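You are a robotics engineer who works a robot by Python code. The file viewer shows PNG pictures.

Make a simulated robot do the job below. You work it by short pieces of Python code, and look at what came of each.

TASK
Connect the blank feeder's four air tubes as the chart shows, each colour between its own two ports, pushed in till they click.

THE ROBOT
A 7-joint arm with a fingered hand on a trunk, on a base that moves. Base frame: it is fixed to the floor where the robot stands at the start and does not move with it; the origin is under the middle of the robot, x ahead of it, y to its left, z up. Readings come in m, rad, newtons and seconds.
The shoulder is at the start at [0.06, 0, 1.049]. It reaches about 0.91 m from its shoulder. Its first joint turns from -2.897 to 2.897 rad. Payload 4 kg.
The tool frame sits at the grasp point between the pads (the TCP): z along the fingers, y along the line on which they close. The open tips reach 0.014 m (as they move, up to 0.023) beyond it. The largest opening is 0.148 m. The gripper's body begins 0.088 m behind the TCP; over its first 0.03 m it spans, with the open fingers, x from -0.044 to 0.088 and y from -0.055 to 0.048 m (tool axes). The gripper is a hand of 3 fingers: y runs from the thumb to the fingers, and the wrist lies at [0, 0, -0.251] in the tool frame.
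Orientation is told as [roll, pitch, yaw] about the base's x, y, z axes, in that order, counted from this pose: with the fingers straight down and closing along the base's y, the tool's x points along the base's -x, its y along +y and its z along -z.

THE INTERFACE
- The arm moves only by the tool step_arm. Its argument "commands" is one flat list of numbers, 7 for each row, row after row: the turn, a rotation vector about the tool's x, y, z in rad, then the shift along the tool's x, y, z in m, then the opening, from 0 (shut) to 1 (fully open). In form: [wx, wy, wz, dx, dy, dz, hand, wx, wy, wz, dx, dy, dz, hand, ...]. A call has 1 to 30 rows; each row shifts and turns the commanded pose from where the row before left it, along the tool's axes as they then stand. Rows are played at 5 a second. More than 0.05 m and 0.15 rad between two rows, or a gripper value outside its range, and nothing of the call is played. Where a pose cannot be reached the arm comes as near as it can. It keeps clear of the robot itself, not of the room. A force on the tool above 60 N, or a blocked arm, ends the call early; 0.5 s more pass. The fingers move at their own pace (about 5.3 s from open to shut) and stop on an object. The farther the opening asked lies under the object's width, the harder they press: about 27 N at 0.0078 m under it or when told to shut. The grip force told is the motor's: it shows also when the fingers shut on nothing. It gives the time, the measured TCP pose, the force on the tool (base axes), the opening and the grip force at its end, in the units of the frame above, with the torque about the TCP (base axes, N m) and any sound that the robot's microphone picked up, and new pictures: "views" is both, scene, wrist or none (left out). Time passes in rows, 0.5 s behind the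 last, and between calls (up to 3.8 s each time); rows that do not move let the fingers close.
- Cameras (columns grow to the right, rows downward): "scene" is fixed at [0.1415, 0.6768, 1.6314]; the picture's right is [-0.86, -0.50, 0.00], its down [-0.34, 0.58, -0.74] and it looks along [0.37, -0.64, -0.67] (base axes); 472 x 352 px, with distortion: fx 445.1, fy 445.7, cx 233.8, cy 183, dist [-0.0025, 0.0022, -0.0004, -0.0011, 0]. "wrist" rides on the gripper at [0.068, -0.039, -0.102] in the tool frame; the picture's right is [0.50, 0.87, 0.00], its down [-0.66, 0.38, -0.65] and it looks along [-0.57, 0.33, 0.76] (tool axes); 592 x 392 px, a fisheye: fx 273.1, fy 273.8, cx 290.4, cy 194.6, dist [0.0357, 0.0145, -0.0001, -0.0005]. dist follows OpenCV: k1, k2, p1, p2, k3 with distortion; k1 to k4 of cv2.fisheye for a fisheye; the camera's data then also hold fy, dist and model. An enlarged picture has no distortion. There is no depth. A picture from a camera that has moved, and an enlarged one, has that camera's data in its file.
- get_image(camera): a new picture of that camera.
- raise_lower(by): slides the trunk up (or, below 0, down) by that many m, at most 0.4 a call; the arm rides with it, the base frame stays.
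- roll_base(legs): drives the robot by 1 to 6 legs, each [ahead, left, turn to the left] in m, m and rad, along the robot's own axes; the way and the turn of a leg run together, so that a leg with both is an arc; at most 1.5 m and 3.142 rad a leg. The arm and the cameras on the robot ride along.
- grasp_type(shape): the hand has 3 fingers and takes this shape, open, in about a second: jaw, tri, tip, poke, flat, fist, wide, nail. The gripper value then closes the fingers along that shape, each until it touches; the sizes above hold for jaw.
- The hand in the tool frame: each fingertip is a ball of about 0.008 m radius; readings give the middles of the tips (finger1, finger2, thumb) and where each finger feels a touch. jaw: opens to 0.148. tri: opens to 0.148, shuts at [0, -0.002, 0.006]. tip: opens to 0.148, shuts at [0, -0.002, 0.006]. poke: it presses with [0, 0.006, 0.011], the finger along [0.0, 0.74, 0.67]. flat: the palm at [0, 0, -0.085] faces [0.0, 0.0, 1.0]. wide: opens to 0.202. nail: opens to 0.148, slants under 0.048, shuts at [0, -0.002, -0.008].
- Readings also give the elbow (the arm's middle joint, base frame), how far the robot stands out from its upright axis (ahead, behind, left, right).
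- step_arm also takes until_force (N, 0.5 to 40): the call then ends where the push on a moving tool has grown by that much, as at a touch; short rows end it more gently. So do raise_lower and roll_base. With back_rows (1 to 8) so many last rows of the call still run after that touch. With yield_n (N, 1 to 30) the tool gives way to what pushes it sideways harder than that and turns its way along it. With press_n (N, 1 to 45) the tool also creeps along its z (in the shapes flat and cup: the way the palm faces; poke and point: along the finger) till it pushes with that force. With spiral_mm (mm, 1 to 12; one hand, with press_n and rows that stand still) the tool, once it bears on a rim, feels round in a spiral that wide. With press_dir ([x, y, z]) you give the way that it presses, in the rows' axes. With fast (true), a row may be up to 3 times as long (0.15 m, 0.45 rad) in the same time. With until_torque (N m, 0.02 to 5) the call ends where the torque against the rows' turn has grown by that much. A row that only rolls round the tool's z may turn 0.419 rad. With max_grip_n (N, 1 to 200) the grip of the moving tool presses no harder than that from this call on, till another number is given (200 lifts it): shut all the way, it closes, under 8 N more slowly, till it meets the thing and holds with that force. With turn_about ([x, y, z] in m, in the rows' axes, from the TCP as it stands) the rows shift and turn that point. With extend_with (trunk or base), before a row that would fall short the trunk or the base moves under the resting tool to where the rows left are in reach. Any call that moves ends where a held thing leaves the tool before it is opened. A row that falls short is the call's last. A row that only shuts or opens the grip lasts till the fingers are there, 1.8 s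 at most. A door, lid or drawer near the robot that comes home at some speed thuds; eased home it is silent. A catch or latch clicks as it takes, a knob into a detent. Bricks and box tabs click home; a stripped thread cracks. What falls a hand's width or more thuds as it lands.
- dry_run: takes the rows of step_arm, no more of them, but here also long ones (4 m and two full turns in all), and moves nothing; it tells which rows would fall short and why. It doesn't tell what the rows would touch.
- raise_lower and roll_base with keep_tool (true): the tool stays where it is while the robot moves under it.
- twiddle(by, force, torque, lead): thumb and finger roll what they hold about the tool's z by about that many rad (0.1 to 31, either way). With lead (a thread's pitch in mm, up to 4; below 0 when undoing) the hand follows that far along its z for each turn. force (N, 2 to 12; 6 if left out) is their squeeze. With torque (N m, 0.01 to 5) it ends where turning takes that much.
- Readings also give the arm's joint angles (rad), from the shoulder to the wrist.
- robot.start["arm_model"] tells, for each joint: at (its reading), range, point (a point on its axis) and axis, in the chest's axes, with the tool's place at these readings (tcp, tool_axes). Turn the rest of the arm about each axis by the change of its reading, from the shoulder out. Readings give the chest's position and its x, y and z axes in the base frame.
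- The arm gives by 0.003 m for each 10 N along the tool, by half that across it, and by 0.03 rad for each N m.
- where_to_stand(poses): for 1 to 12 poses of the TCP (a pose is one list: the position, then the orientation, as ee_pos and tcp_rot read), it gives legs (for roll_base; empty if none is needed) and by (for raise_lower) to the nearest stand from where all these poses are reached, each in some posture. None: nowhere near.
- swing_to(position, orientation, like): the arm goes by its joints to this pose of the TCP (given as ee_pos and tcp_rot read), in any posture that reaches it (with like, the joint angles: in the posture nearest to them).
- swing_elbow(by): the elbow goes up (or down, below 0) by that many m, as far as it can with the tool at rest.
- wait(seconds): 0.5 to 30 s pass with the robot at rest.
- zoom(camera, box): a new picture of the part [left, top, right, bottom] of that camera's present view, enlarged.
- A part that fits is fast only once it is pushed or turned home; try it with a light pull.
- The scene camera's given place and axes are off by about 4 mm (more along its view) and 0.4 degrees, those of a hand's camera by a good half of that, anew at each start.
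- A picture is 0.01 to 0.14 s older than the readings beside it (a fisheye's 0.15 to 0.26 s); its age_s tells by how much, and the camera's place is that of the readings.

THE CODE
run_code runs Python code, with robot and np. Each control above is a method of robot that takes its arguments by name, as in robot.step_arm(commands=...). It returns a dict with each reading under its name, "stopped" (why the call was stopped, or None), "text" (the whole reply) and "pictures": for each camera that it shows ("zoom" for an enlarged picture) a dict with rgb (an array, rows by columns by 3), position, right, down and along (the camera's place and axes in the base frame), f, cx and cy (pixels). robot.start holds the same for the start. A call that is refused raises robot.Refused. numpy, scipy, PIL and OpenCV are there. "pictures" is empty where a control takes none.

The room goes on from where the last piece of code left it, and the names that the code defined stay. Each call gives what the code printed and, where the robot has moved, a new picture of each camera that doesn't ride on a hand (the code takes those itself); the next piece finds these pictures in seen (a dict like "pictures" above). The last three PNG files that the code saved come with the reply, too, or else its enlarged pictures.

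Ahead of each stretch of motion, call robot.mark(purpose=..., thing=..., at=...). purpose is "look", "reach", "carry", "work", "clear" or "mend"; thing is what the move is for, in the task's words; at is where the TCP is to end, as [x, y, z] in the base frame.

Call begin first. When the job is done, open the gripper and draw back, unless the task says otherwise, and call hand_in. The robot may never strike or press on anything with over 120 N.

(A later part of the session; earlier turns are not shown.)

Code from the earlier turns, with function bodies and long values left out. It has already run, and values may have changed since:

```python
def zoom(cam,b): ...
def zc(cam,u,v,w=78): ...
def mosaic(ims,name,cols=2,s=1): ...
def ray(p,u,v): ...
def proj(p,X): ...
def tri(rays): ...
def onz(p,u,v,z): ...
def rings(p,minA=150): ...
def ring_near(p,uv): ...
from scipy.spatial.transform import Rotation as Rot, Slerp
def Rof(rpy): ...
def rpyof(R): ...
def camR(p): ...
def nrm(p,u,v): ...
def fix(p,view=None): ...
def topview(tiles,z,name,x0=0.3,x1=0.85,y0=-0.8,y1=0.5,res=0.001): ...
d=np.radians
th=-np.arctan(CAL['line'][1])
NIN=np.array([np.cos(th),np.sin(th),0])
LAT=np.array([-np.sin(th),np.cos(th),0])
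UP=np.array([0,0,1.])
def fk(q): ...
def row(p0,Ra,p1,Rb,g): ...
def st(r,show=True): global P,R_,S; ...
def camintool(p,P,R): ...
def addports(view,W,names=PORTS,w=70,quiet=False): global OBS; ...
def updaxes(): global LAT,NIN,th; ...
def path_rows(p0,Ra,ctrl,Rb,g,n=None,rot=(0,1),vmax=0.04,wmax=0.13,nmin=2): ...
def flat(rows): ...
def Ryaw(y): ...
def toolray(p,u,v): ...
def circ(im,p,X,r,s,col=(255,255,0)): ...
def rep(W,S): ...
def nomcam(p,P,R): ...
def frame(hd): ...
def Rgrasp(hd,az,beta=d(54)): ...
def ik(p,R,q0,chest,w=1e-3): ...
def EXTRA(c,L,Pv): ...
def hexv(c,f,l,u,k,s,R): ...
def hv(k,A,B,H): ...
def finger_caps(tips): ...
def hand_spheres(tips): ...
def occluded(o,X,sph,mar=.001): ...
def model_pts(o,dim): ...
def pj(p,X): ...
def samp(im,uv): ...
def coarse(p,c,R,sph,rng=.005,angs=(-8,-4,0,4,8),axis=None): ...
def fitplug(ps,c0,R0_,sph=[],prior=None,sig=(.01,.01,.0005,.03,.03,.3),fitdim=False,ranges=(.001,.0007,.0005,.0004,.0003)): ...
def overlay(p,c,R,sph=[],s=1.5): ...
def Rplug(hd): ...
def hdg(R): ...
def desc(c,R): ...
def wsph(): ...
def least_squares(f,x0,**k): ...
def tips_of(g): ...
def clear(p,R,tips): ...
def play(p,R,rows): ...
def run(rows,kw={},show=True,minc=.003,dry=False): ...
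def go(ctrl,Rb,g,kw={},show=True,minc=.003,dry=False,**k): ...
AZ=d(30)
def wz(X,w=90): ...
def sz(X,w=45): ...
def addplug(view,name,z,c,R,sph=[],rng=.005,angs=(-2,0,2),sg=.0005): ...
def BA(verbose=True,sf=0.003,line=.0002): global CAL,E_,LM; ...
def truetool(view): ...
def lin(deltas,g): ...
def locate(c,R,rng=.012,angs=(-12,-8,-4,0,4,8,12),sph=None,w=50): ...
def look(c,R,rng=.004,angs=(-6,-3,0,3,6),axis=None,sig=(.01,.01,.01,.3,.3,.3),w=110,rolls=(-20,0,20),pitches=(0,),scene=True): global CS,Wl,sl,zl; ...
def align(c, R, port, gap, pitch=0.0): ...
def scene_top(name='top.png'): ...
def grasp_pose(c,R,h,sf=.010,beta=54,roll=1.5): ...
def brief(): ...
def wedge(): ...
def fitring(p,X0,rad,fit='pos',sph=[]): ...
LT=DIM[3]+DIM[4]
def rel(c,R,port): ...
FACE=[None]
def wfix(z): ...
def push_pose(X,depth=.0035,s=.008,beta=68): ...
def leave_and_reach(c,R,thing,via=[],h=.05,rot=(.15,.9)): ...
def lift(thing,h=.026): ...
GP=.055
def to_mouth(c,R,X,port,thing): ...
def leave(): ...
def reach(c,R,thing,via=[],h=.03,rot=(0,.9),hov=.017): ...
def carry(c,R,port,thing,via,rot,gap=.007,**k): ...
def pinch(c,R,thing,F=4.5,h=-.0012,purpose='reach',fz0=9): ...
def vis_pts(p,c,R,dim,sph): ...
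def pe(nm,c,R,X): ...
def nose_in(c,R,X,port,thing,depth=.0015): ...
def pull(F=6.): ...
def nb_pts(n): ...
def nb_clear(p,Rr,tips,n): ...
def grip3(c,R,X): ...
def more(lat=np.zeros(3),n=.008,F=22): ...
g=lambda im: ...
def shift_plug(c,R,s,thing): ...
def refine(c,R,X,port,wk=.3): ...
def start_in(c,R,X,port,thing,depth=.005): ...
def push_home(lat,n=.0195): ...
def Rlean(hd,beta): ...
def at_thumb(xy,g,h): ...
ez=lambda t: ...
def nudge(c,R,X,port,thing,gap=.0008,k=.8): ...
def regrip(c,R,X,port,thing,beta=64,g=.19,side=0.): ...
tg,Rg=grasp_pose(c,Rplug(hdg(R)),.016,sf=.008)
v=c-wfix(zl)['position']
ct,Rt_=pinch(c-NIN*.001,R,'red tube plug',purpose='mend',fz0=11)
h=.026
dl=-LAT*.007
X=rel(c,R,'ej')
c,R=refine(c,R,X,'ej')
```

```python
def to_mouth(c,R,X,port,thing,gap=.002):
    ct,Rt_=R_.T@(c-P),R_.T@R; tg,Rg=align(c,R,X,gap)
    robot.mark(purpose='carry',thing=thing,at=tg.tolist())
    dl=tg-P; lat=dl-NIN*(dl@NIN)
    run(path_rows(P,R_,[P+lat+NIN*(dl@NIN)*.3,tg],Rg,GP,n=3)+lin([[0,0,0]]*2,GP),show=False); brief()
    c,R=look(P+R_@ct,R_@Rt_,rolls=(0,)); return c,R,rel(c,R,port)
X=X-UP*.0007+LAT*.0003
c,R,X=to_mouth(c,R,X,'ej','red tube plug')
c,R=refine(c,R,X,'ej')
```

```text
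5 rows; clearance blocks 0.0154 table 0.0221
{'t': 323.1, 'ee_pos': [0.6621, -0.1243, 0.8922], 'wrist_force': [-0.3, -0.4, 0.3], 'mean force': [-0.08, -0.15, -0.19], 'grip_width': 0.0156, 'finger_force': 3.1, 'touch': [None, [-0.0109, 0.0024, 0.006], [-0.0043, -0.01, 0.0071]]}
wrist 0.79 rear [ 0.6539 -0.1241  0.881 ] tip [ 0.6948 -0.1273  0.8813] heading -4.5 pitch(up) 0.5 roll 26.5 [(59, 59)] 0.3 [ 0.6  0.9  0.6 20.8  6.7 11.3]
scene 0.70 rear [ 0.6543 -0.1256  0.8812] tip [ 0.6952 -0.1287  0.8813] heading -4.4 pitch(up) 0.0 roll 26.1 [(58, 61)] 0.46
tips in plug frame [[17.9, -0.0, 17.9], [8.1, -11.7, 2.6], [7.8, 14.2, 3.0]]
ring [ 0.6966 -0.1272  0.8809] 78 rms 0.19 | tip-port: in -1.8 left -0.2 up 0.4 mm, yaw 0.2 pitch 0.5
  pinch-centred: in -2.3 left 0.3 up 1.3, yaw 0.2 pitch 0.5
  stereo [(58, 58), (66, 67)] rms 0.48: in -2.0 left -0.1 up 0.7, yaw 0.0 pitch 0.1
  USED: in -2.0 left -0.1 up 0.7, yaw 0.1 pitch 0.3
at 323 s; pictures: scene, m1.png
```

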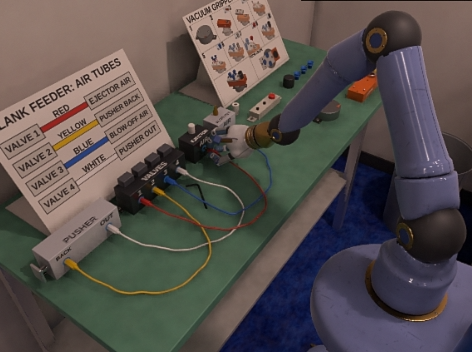

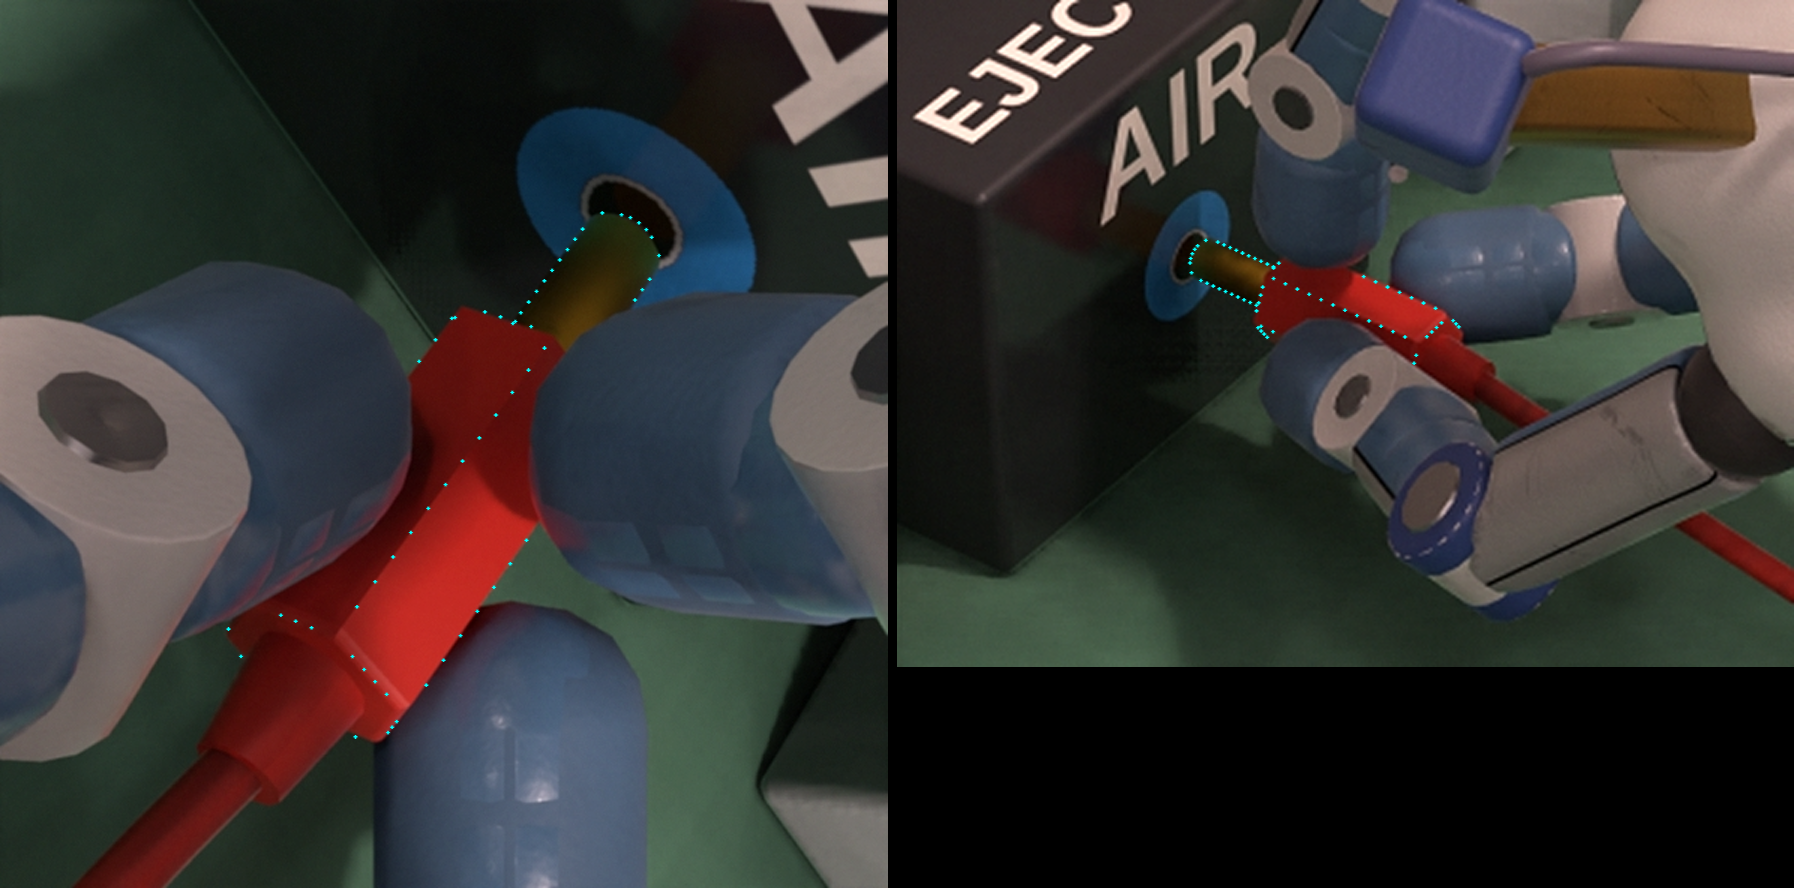

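```python
c,R,X=start_in(c-UP*.0001,R,X,'ej','red tube plug',depth=.005)
```

```text
7 rows; clearance blocks 0.0093 table 0.0218
{'t': 324.6, 'ee_pos': [0.6695, -0.1239, 0.8912], 'wrist_force': [-1.0, -1.0, -0.7], 'mean force': [-1.33, -0.29, -0.5], 'grip_width': 0.0153, 'finger_force': 3.6, 'touch': [None, [-0.0108, 0.0012, 0.0066], [-0.0035, -0.0106, 0.0073]]}
wrist 0.80 rear [ 0.6599 -0.1236  0.8786] tip [ 0.7007 -0.1268  0.8804] heading -4.5 pitch(up) 2.5 roll 26.2 [(49, 49)] 0.26 [ 0.7  1.   0.6 16.7 13.9 24.3]
scene 0.67 rear [ 0.6595 -0.1259  0.8785] tip [ 0.7004 -0.1289  0.8808] heading -4.2 pitch(up) 3.2 roll 26.3 [(39, 41)] 0.47
tips in plug frame [[19.3, -0.0, 19.3], [9.5, -11.7, 3.9], [9.2, 14.2, 4.4]]
ring [ 0.6975 -0.1267  0.8801] 57 rms 0.16 | tip-port: in 3.3 left 0.2 up 0.3 mm, yaw 0.2 pitch 2.5
at 325 s; pictures: scene, m1.png
```

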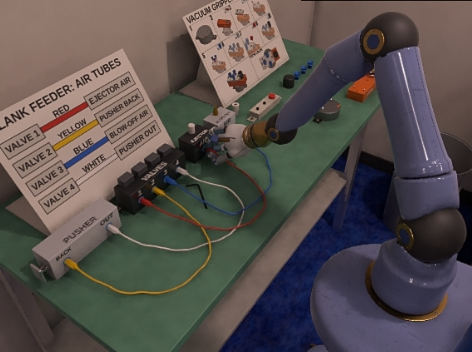

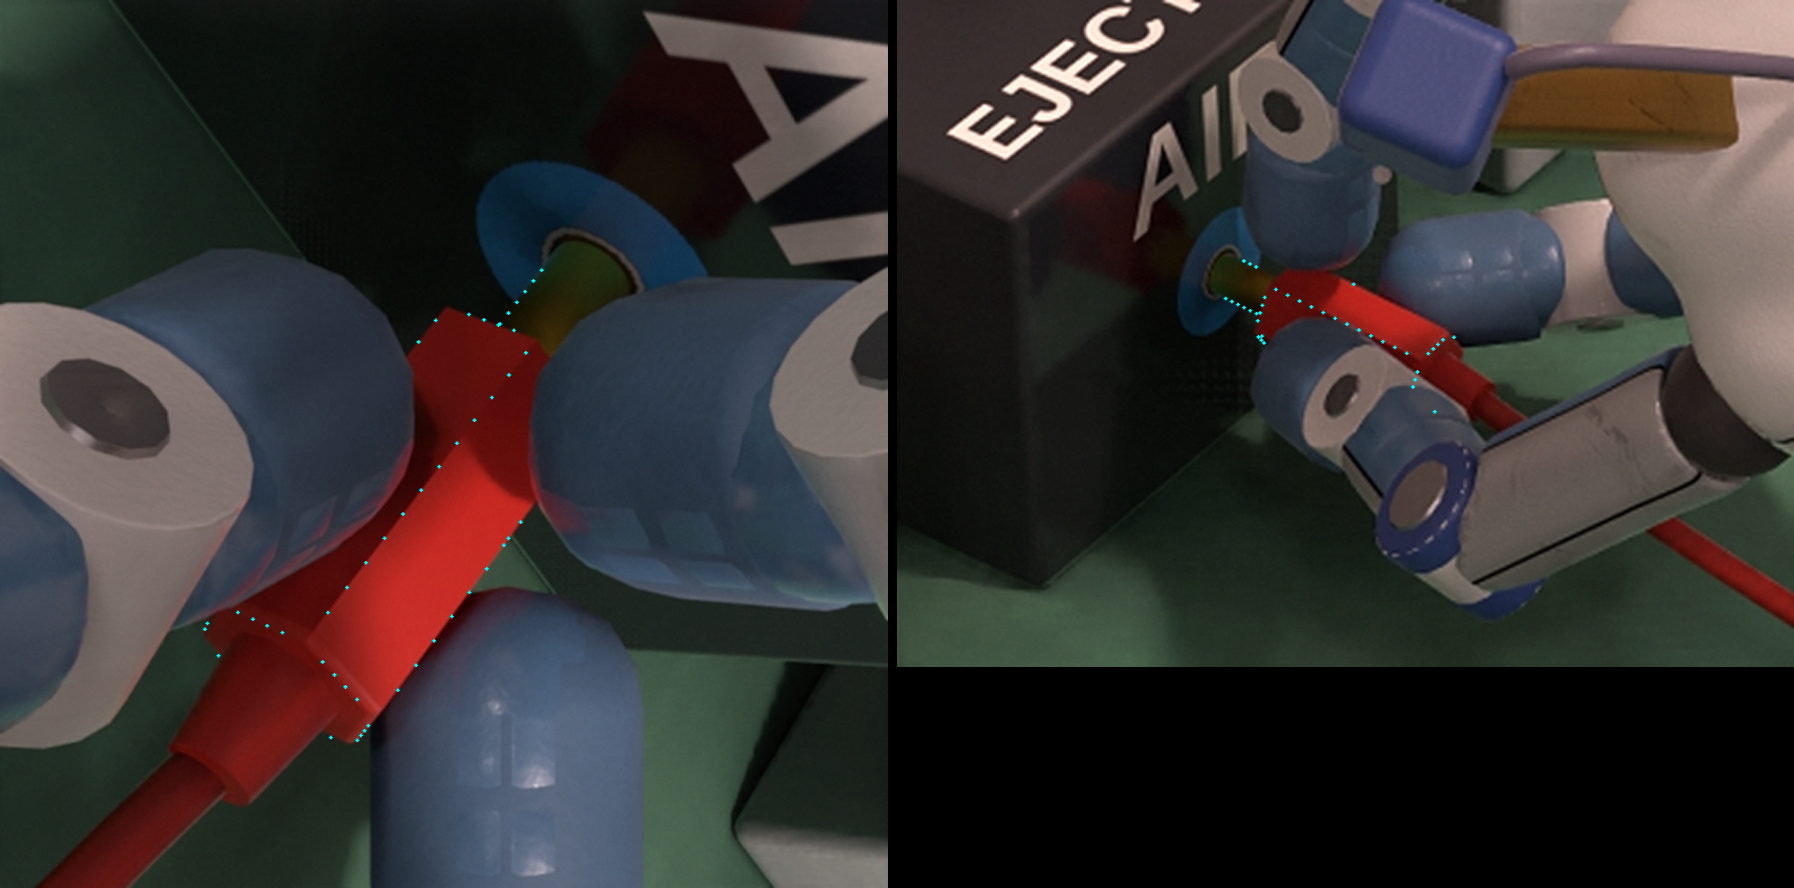

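```python
c,R,X=regrip(c,R,X,'ej','red tube plug')
```

```text
6 rows; clearance blocks 0.0025 table 0.0073
{'t': 326.9, 'ee_pos': [0.6624, -0.123, 0.8827], 'wrist_force': [-0.6, 0.0, 0.0], 'grip_width': 0.028, 'finger_force': 0.0}
wrist 0.85 rear [ 0.6578 -0.1234  0.8743] tip [ 0.698  -0.1252  0.882 ] heading -2.5 pitch(up) 10.8 roll 26.8 [(86, 90)] 0.31 [ 0.5  0.7  0.4 10.5 10.4 18.4]
scene 0.68 rear [ 0.6599 -0.1261  0.8752] tip [ 0.7005 -0.1293  0.8806] heading -4.6 pitch(up) 7.5 roll 26.5 [(75, 78)] 0.45
tips in plug frame [[20.6, 0.1, 25.6], [4.4, -19.3, -3.1], [5.5, 19.9, -4.2]]
ring [ 0.696  -0.1266  0.8797] 52 rms 0.19 | tip-port: in 1.9 left 1.6 up 2.2 mm, yaw 2.2 pitch 10.8
at 327 s; pictures: scene, m1.png
```

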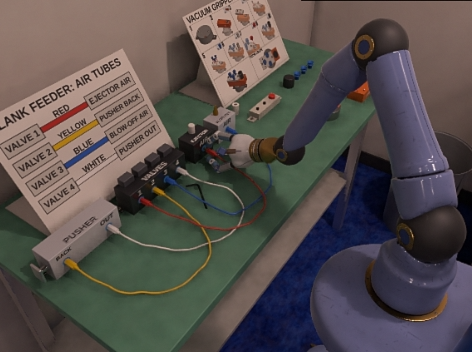

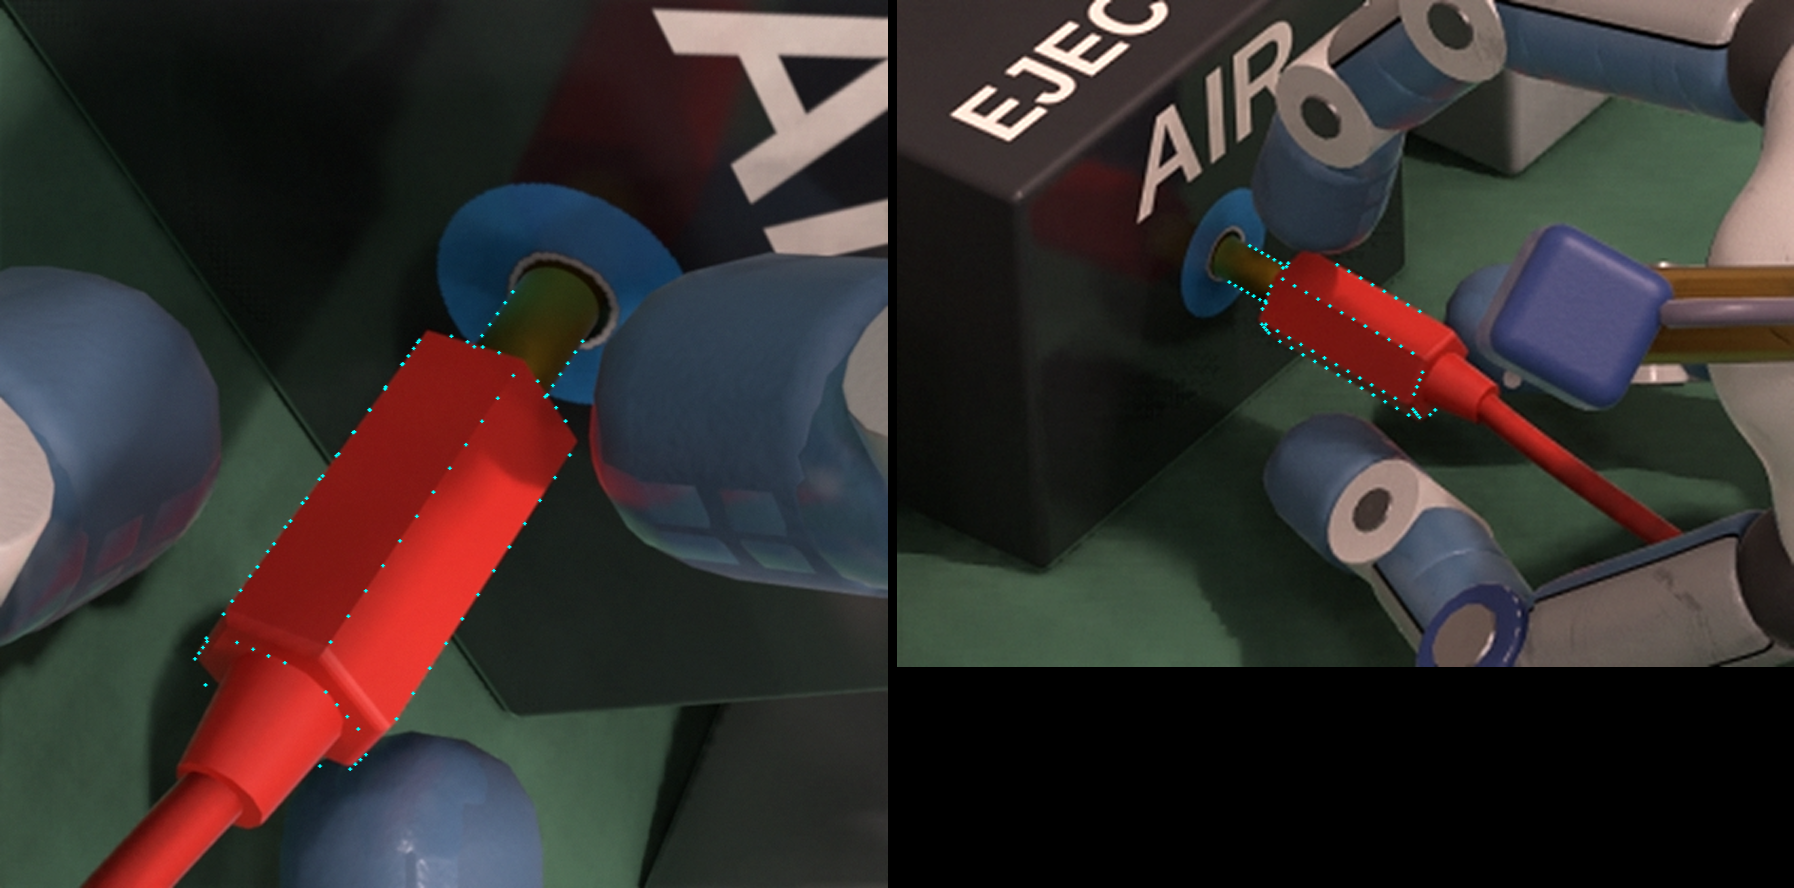

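```python
c=np.array([.659,-.1237,.8749]); R=CS[1]; X=np.array([.6965,-.1267,.880])
lat=grip3(c,R,X); print(lat)
ok=push_home(lat,n=.02); print(ok)
FACE[0]=.027
c,R=look(X-NIN*.028,Rplug(th)@Rot.from_rotvec([d(26),0,0]).as_matrix(),rolls=(0,))
```

```text
centre by [-0.0004 -0.0003 -0.0013]
5 rows; clearance blocks 0.0111 table 0.0068
{'t': 328.8, 'ee_pos': [0.6647, -0.1243, 0.8837], 'wrist_force': [0.1, 0.0, 3.7], 'mean force': [0.45, -0.26, 2.96], 'grip_width': 0.0119, 'finger_force': 18.2, 'touch': [[0.0078, 0.005, 0.0124], [-0.0068, 0.0042, 0.0041], [-0.0003, -0.0082, 0.0036]]}
[0.     0.0001 0.0032]
12 rows; clearance blocks -0.0060 table 0.0137
{'t': 331.4, 'ee_pos': [0.6774, -0.1253, 0.8849], 'wrist_force': [-14.1, 1.8, 4.1], 'grip_width': 0.012, 'finger_force': 17.5, 'touch': [[0.0067, 0.0029, 0.0112], [-0.0081, 0.0033, 0.0042], [-0.0008, -0.009, 0.0051]], 'heard': 'snap'}
went 0.012739219044435025
True
wrist 0.81 rear [ 0.6678 -0.1207  0.8838] tip [ 0.7084 -0.1261  0.8822] heading -7.6 pitch(up) -2.3 roll 27.1 [(36, 37)] 0.4 [ 1.6  1.9  0.9 24.2  7.9 26.6]
scene 0.72 rear [ 0.6692 -0.1244  0.8837] tip [ 0.7101 -0.1273  0.8823] heading -4.1 pitch(up) -2.0 roll 26.2 [(22, 25)] 0.45
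tips in plug frame [[19.5, -2.7, 8.0], [11.7, -13.9, -7.4], [11.1, 9.3, -7.4]]
at 331 s; pictures: scene, m1.png
```

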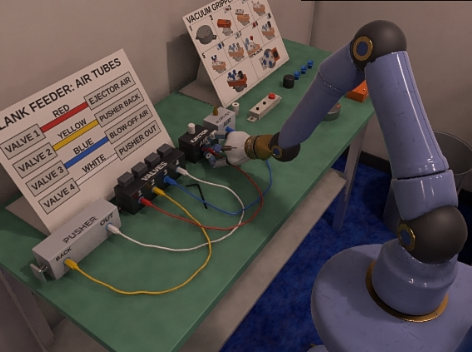

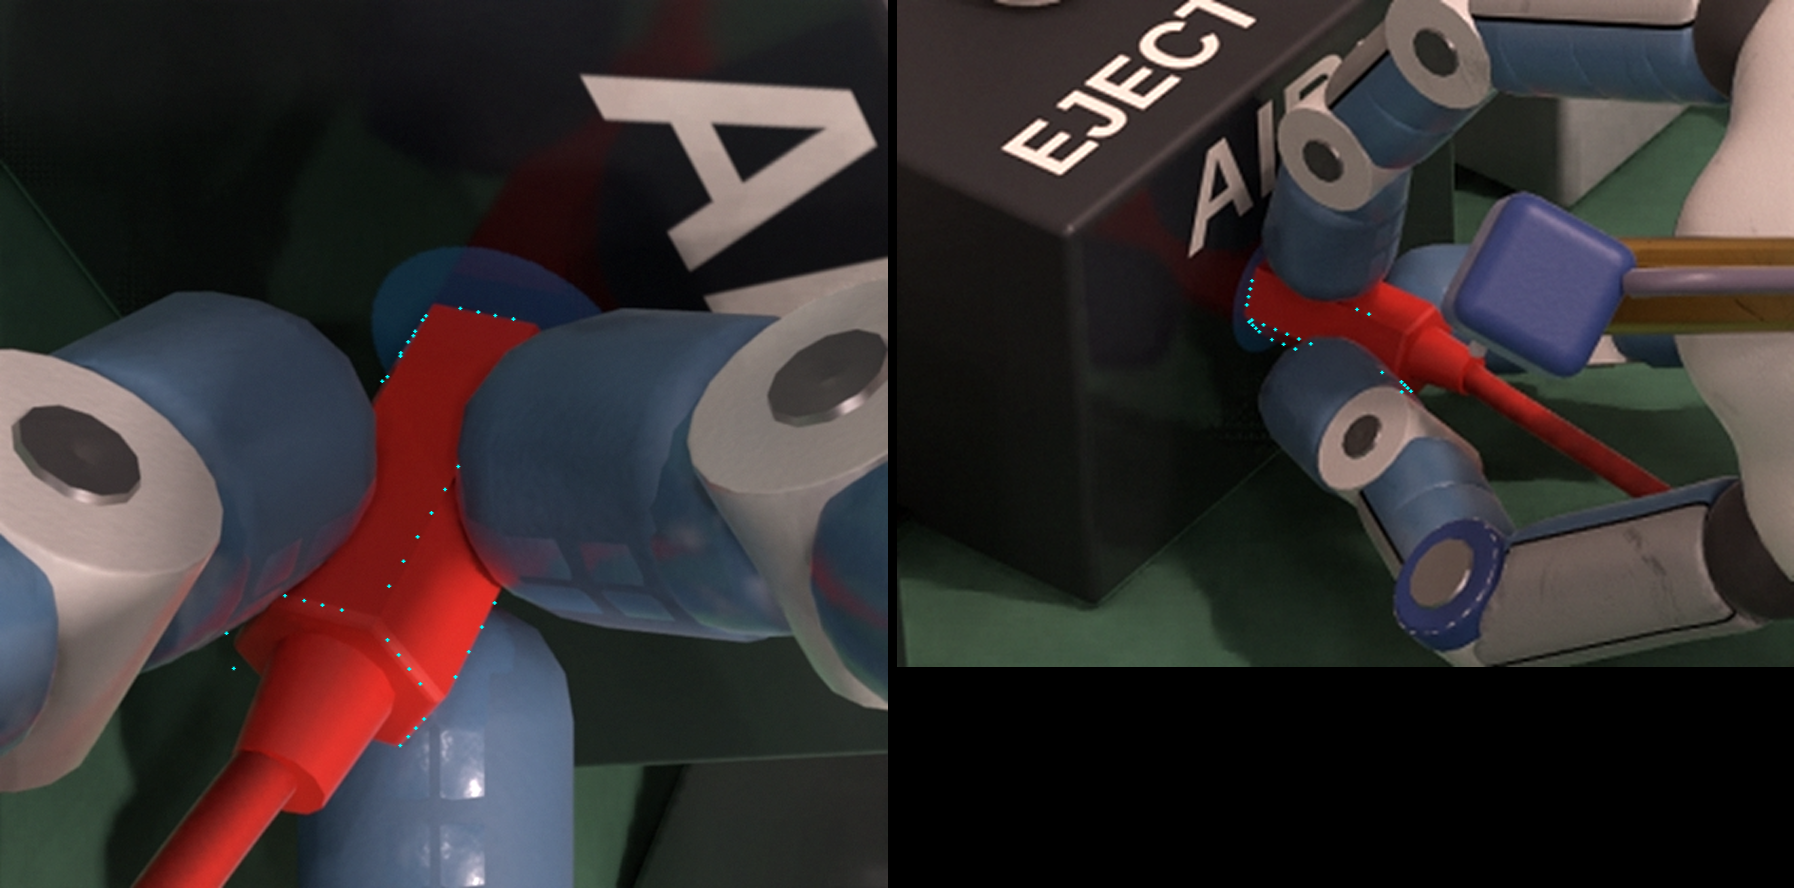

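```python
f=pull(6.); print(f)
if f<4.3 : f=pull(6.5); print(f)
assert f>4.3
end=np.array([.62,-.20,1.04]); up=P-NIN*.012+UP*.035
robot.mark(purpose='clear',thing='connected tubes',at=end.tolist())
rows=lin([[0,0,0]]*2,.18)+path_rows(P,R_,[P-NIN*.01+UP*.004,up,up+UP*.04-NIN*.01,end],Rgrasp(th-d(10),AZ,d(50)),lambda t:.18 if t<.55 else .6,n=11,rot=(.3,1))
run(rows,dict(max_grip_n=18),minc=-.004,show=False); brief()
scene_top()
zs=[sz(LM[n]-NIN*.012,30)['rgb'] for n in['pb','po','v1','v2','v3','v4','ej','bo']]
mosaic([g(z) for z in zs],'m1.png',4,1)
```

```text
5 rows; clearance blocks 0.0057 table 0.0136
{'t': 332.5, 'ee_pos': [0.6753, -0.1262, 0.8837], 'wrist_force': [7.8, -0.3, 3.0], 'mean force': [7.61, -0.53, 2.26], 'grip_width': 0.0113, 'finger_force': 18.0, 'touch': [[0.0056, 0.002, 0.0103], [-0.0074, 0.0035, 0.0043], [-0.0008, -0.0094, 0.0047]]}
moved -0.0020188616765683593
7.627807941278264
13 rows; clearance blocks -0.0011 table 0.0093
{'t': 337.2, 'ee_pos': [0.6165, -0.2014, 1.0398], 'wrist_force': [-0.3, 0.0, 0.5], 'grip_width': 0.0878, 'finger_force': 0.1}
at 337 s; pictures: scene, top.png, m1.png
```

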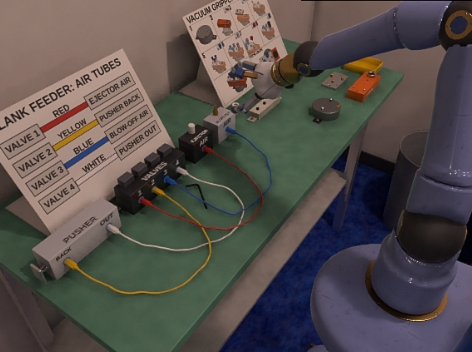

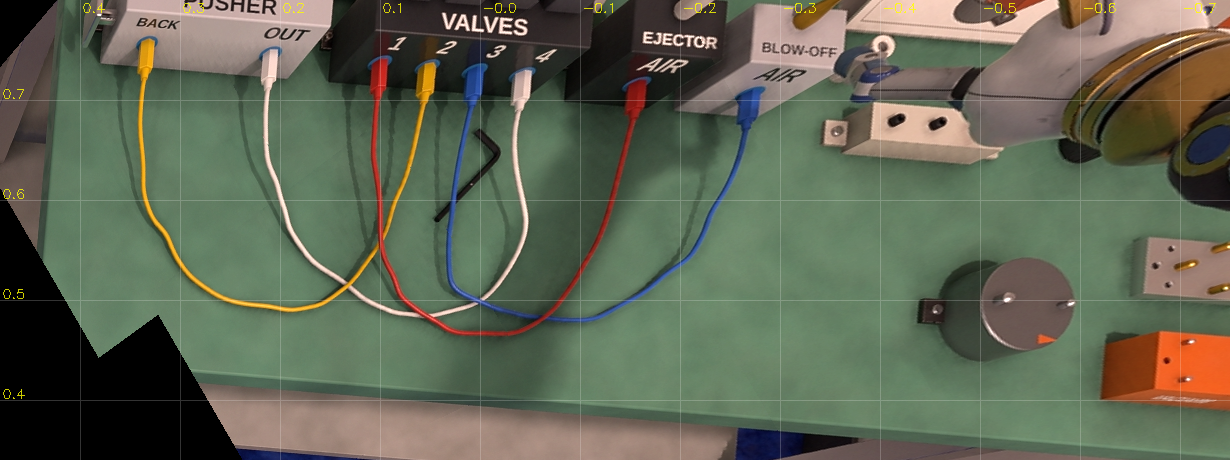

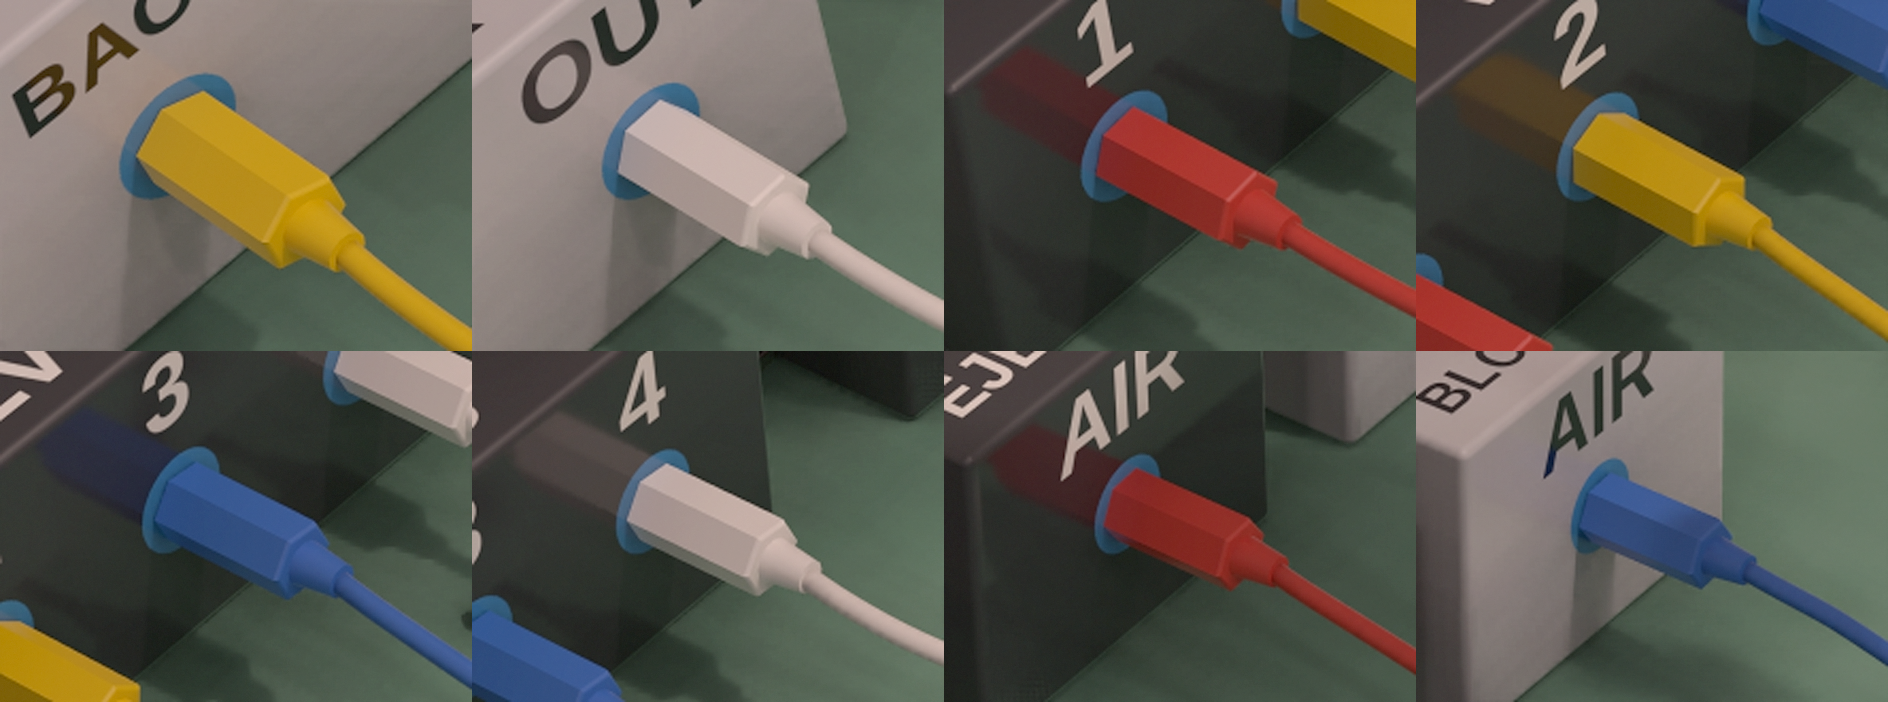

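```python
now=robot.get_image(camera='scene')['pictures']['scene']['rgb']
ch=robot.zoom(camera='scene',box=[0,40,280,300])['pictures']['zoom']['rgb']
mosaic([robot.start['pictures']['scene']['rgb'],now],'m1.png',2,2); mosaic([ch],'m2.png',1,2.5)
```

```text
at 337 s; pictures: m1.png, m2.png
```

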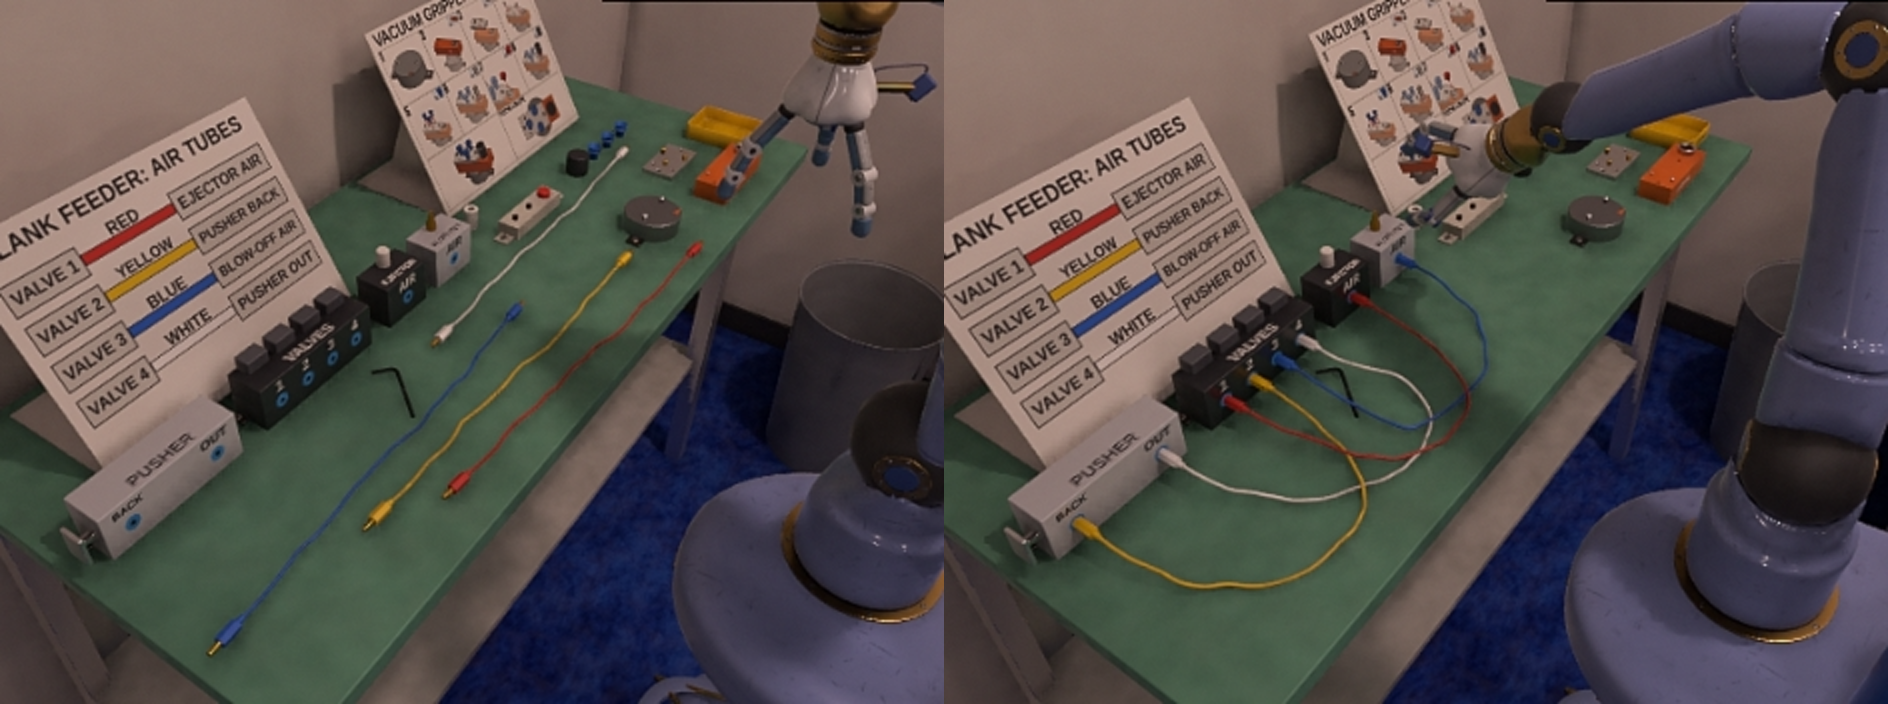

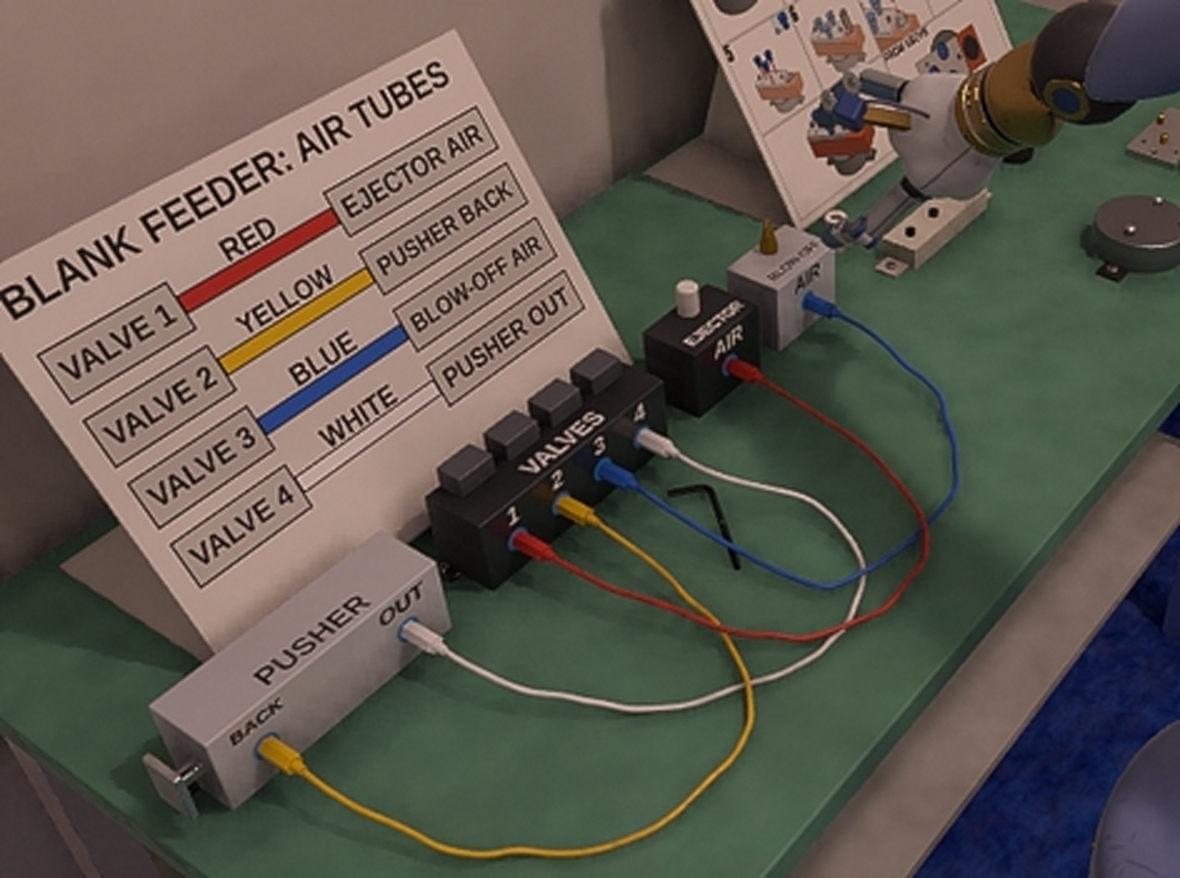

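Request:
hand_in()

```text
Handed in.
```

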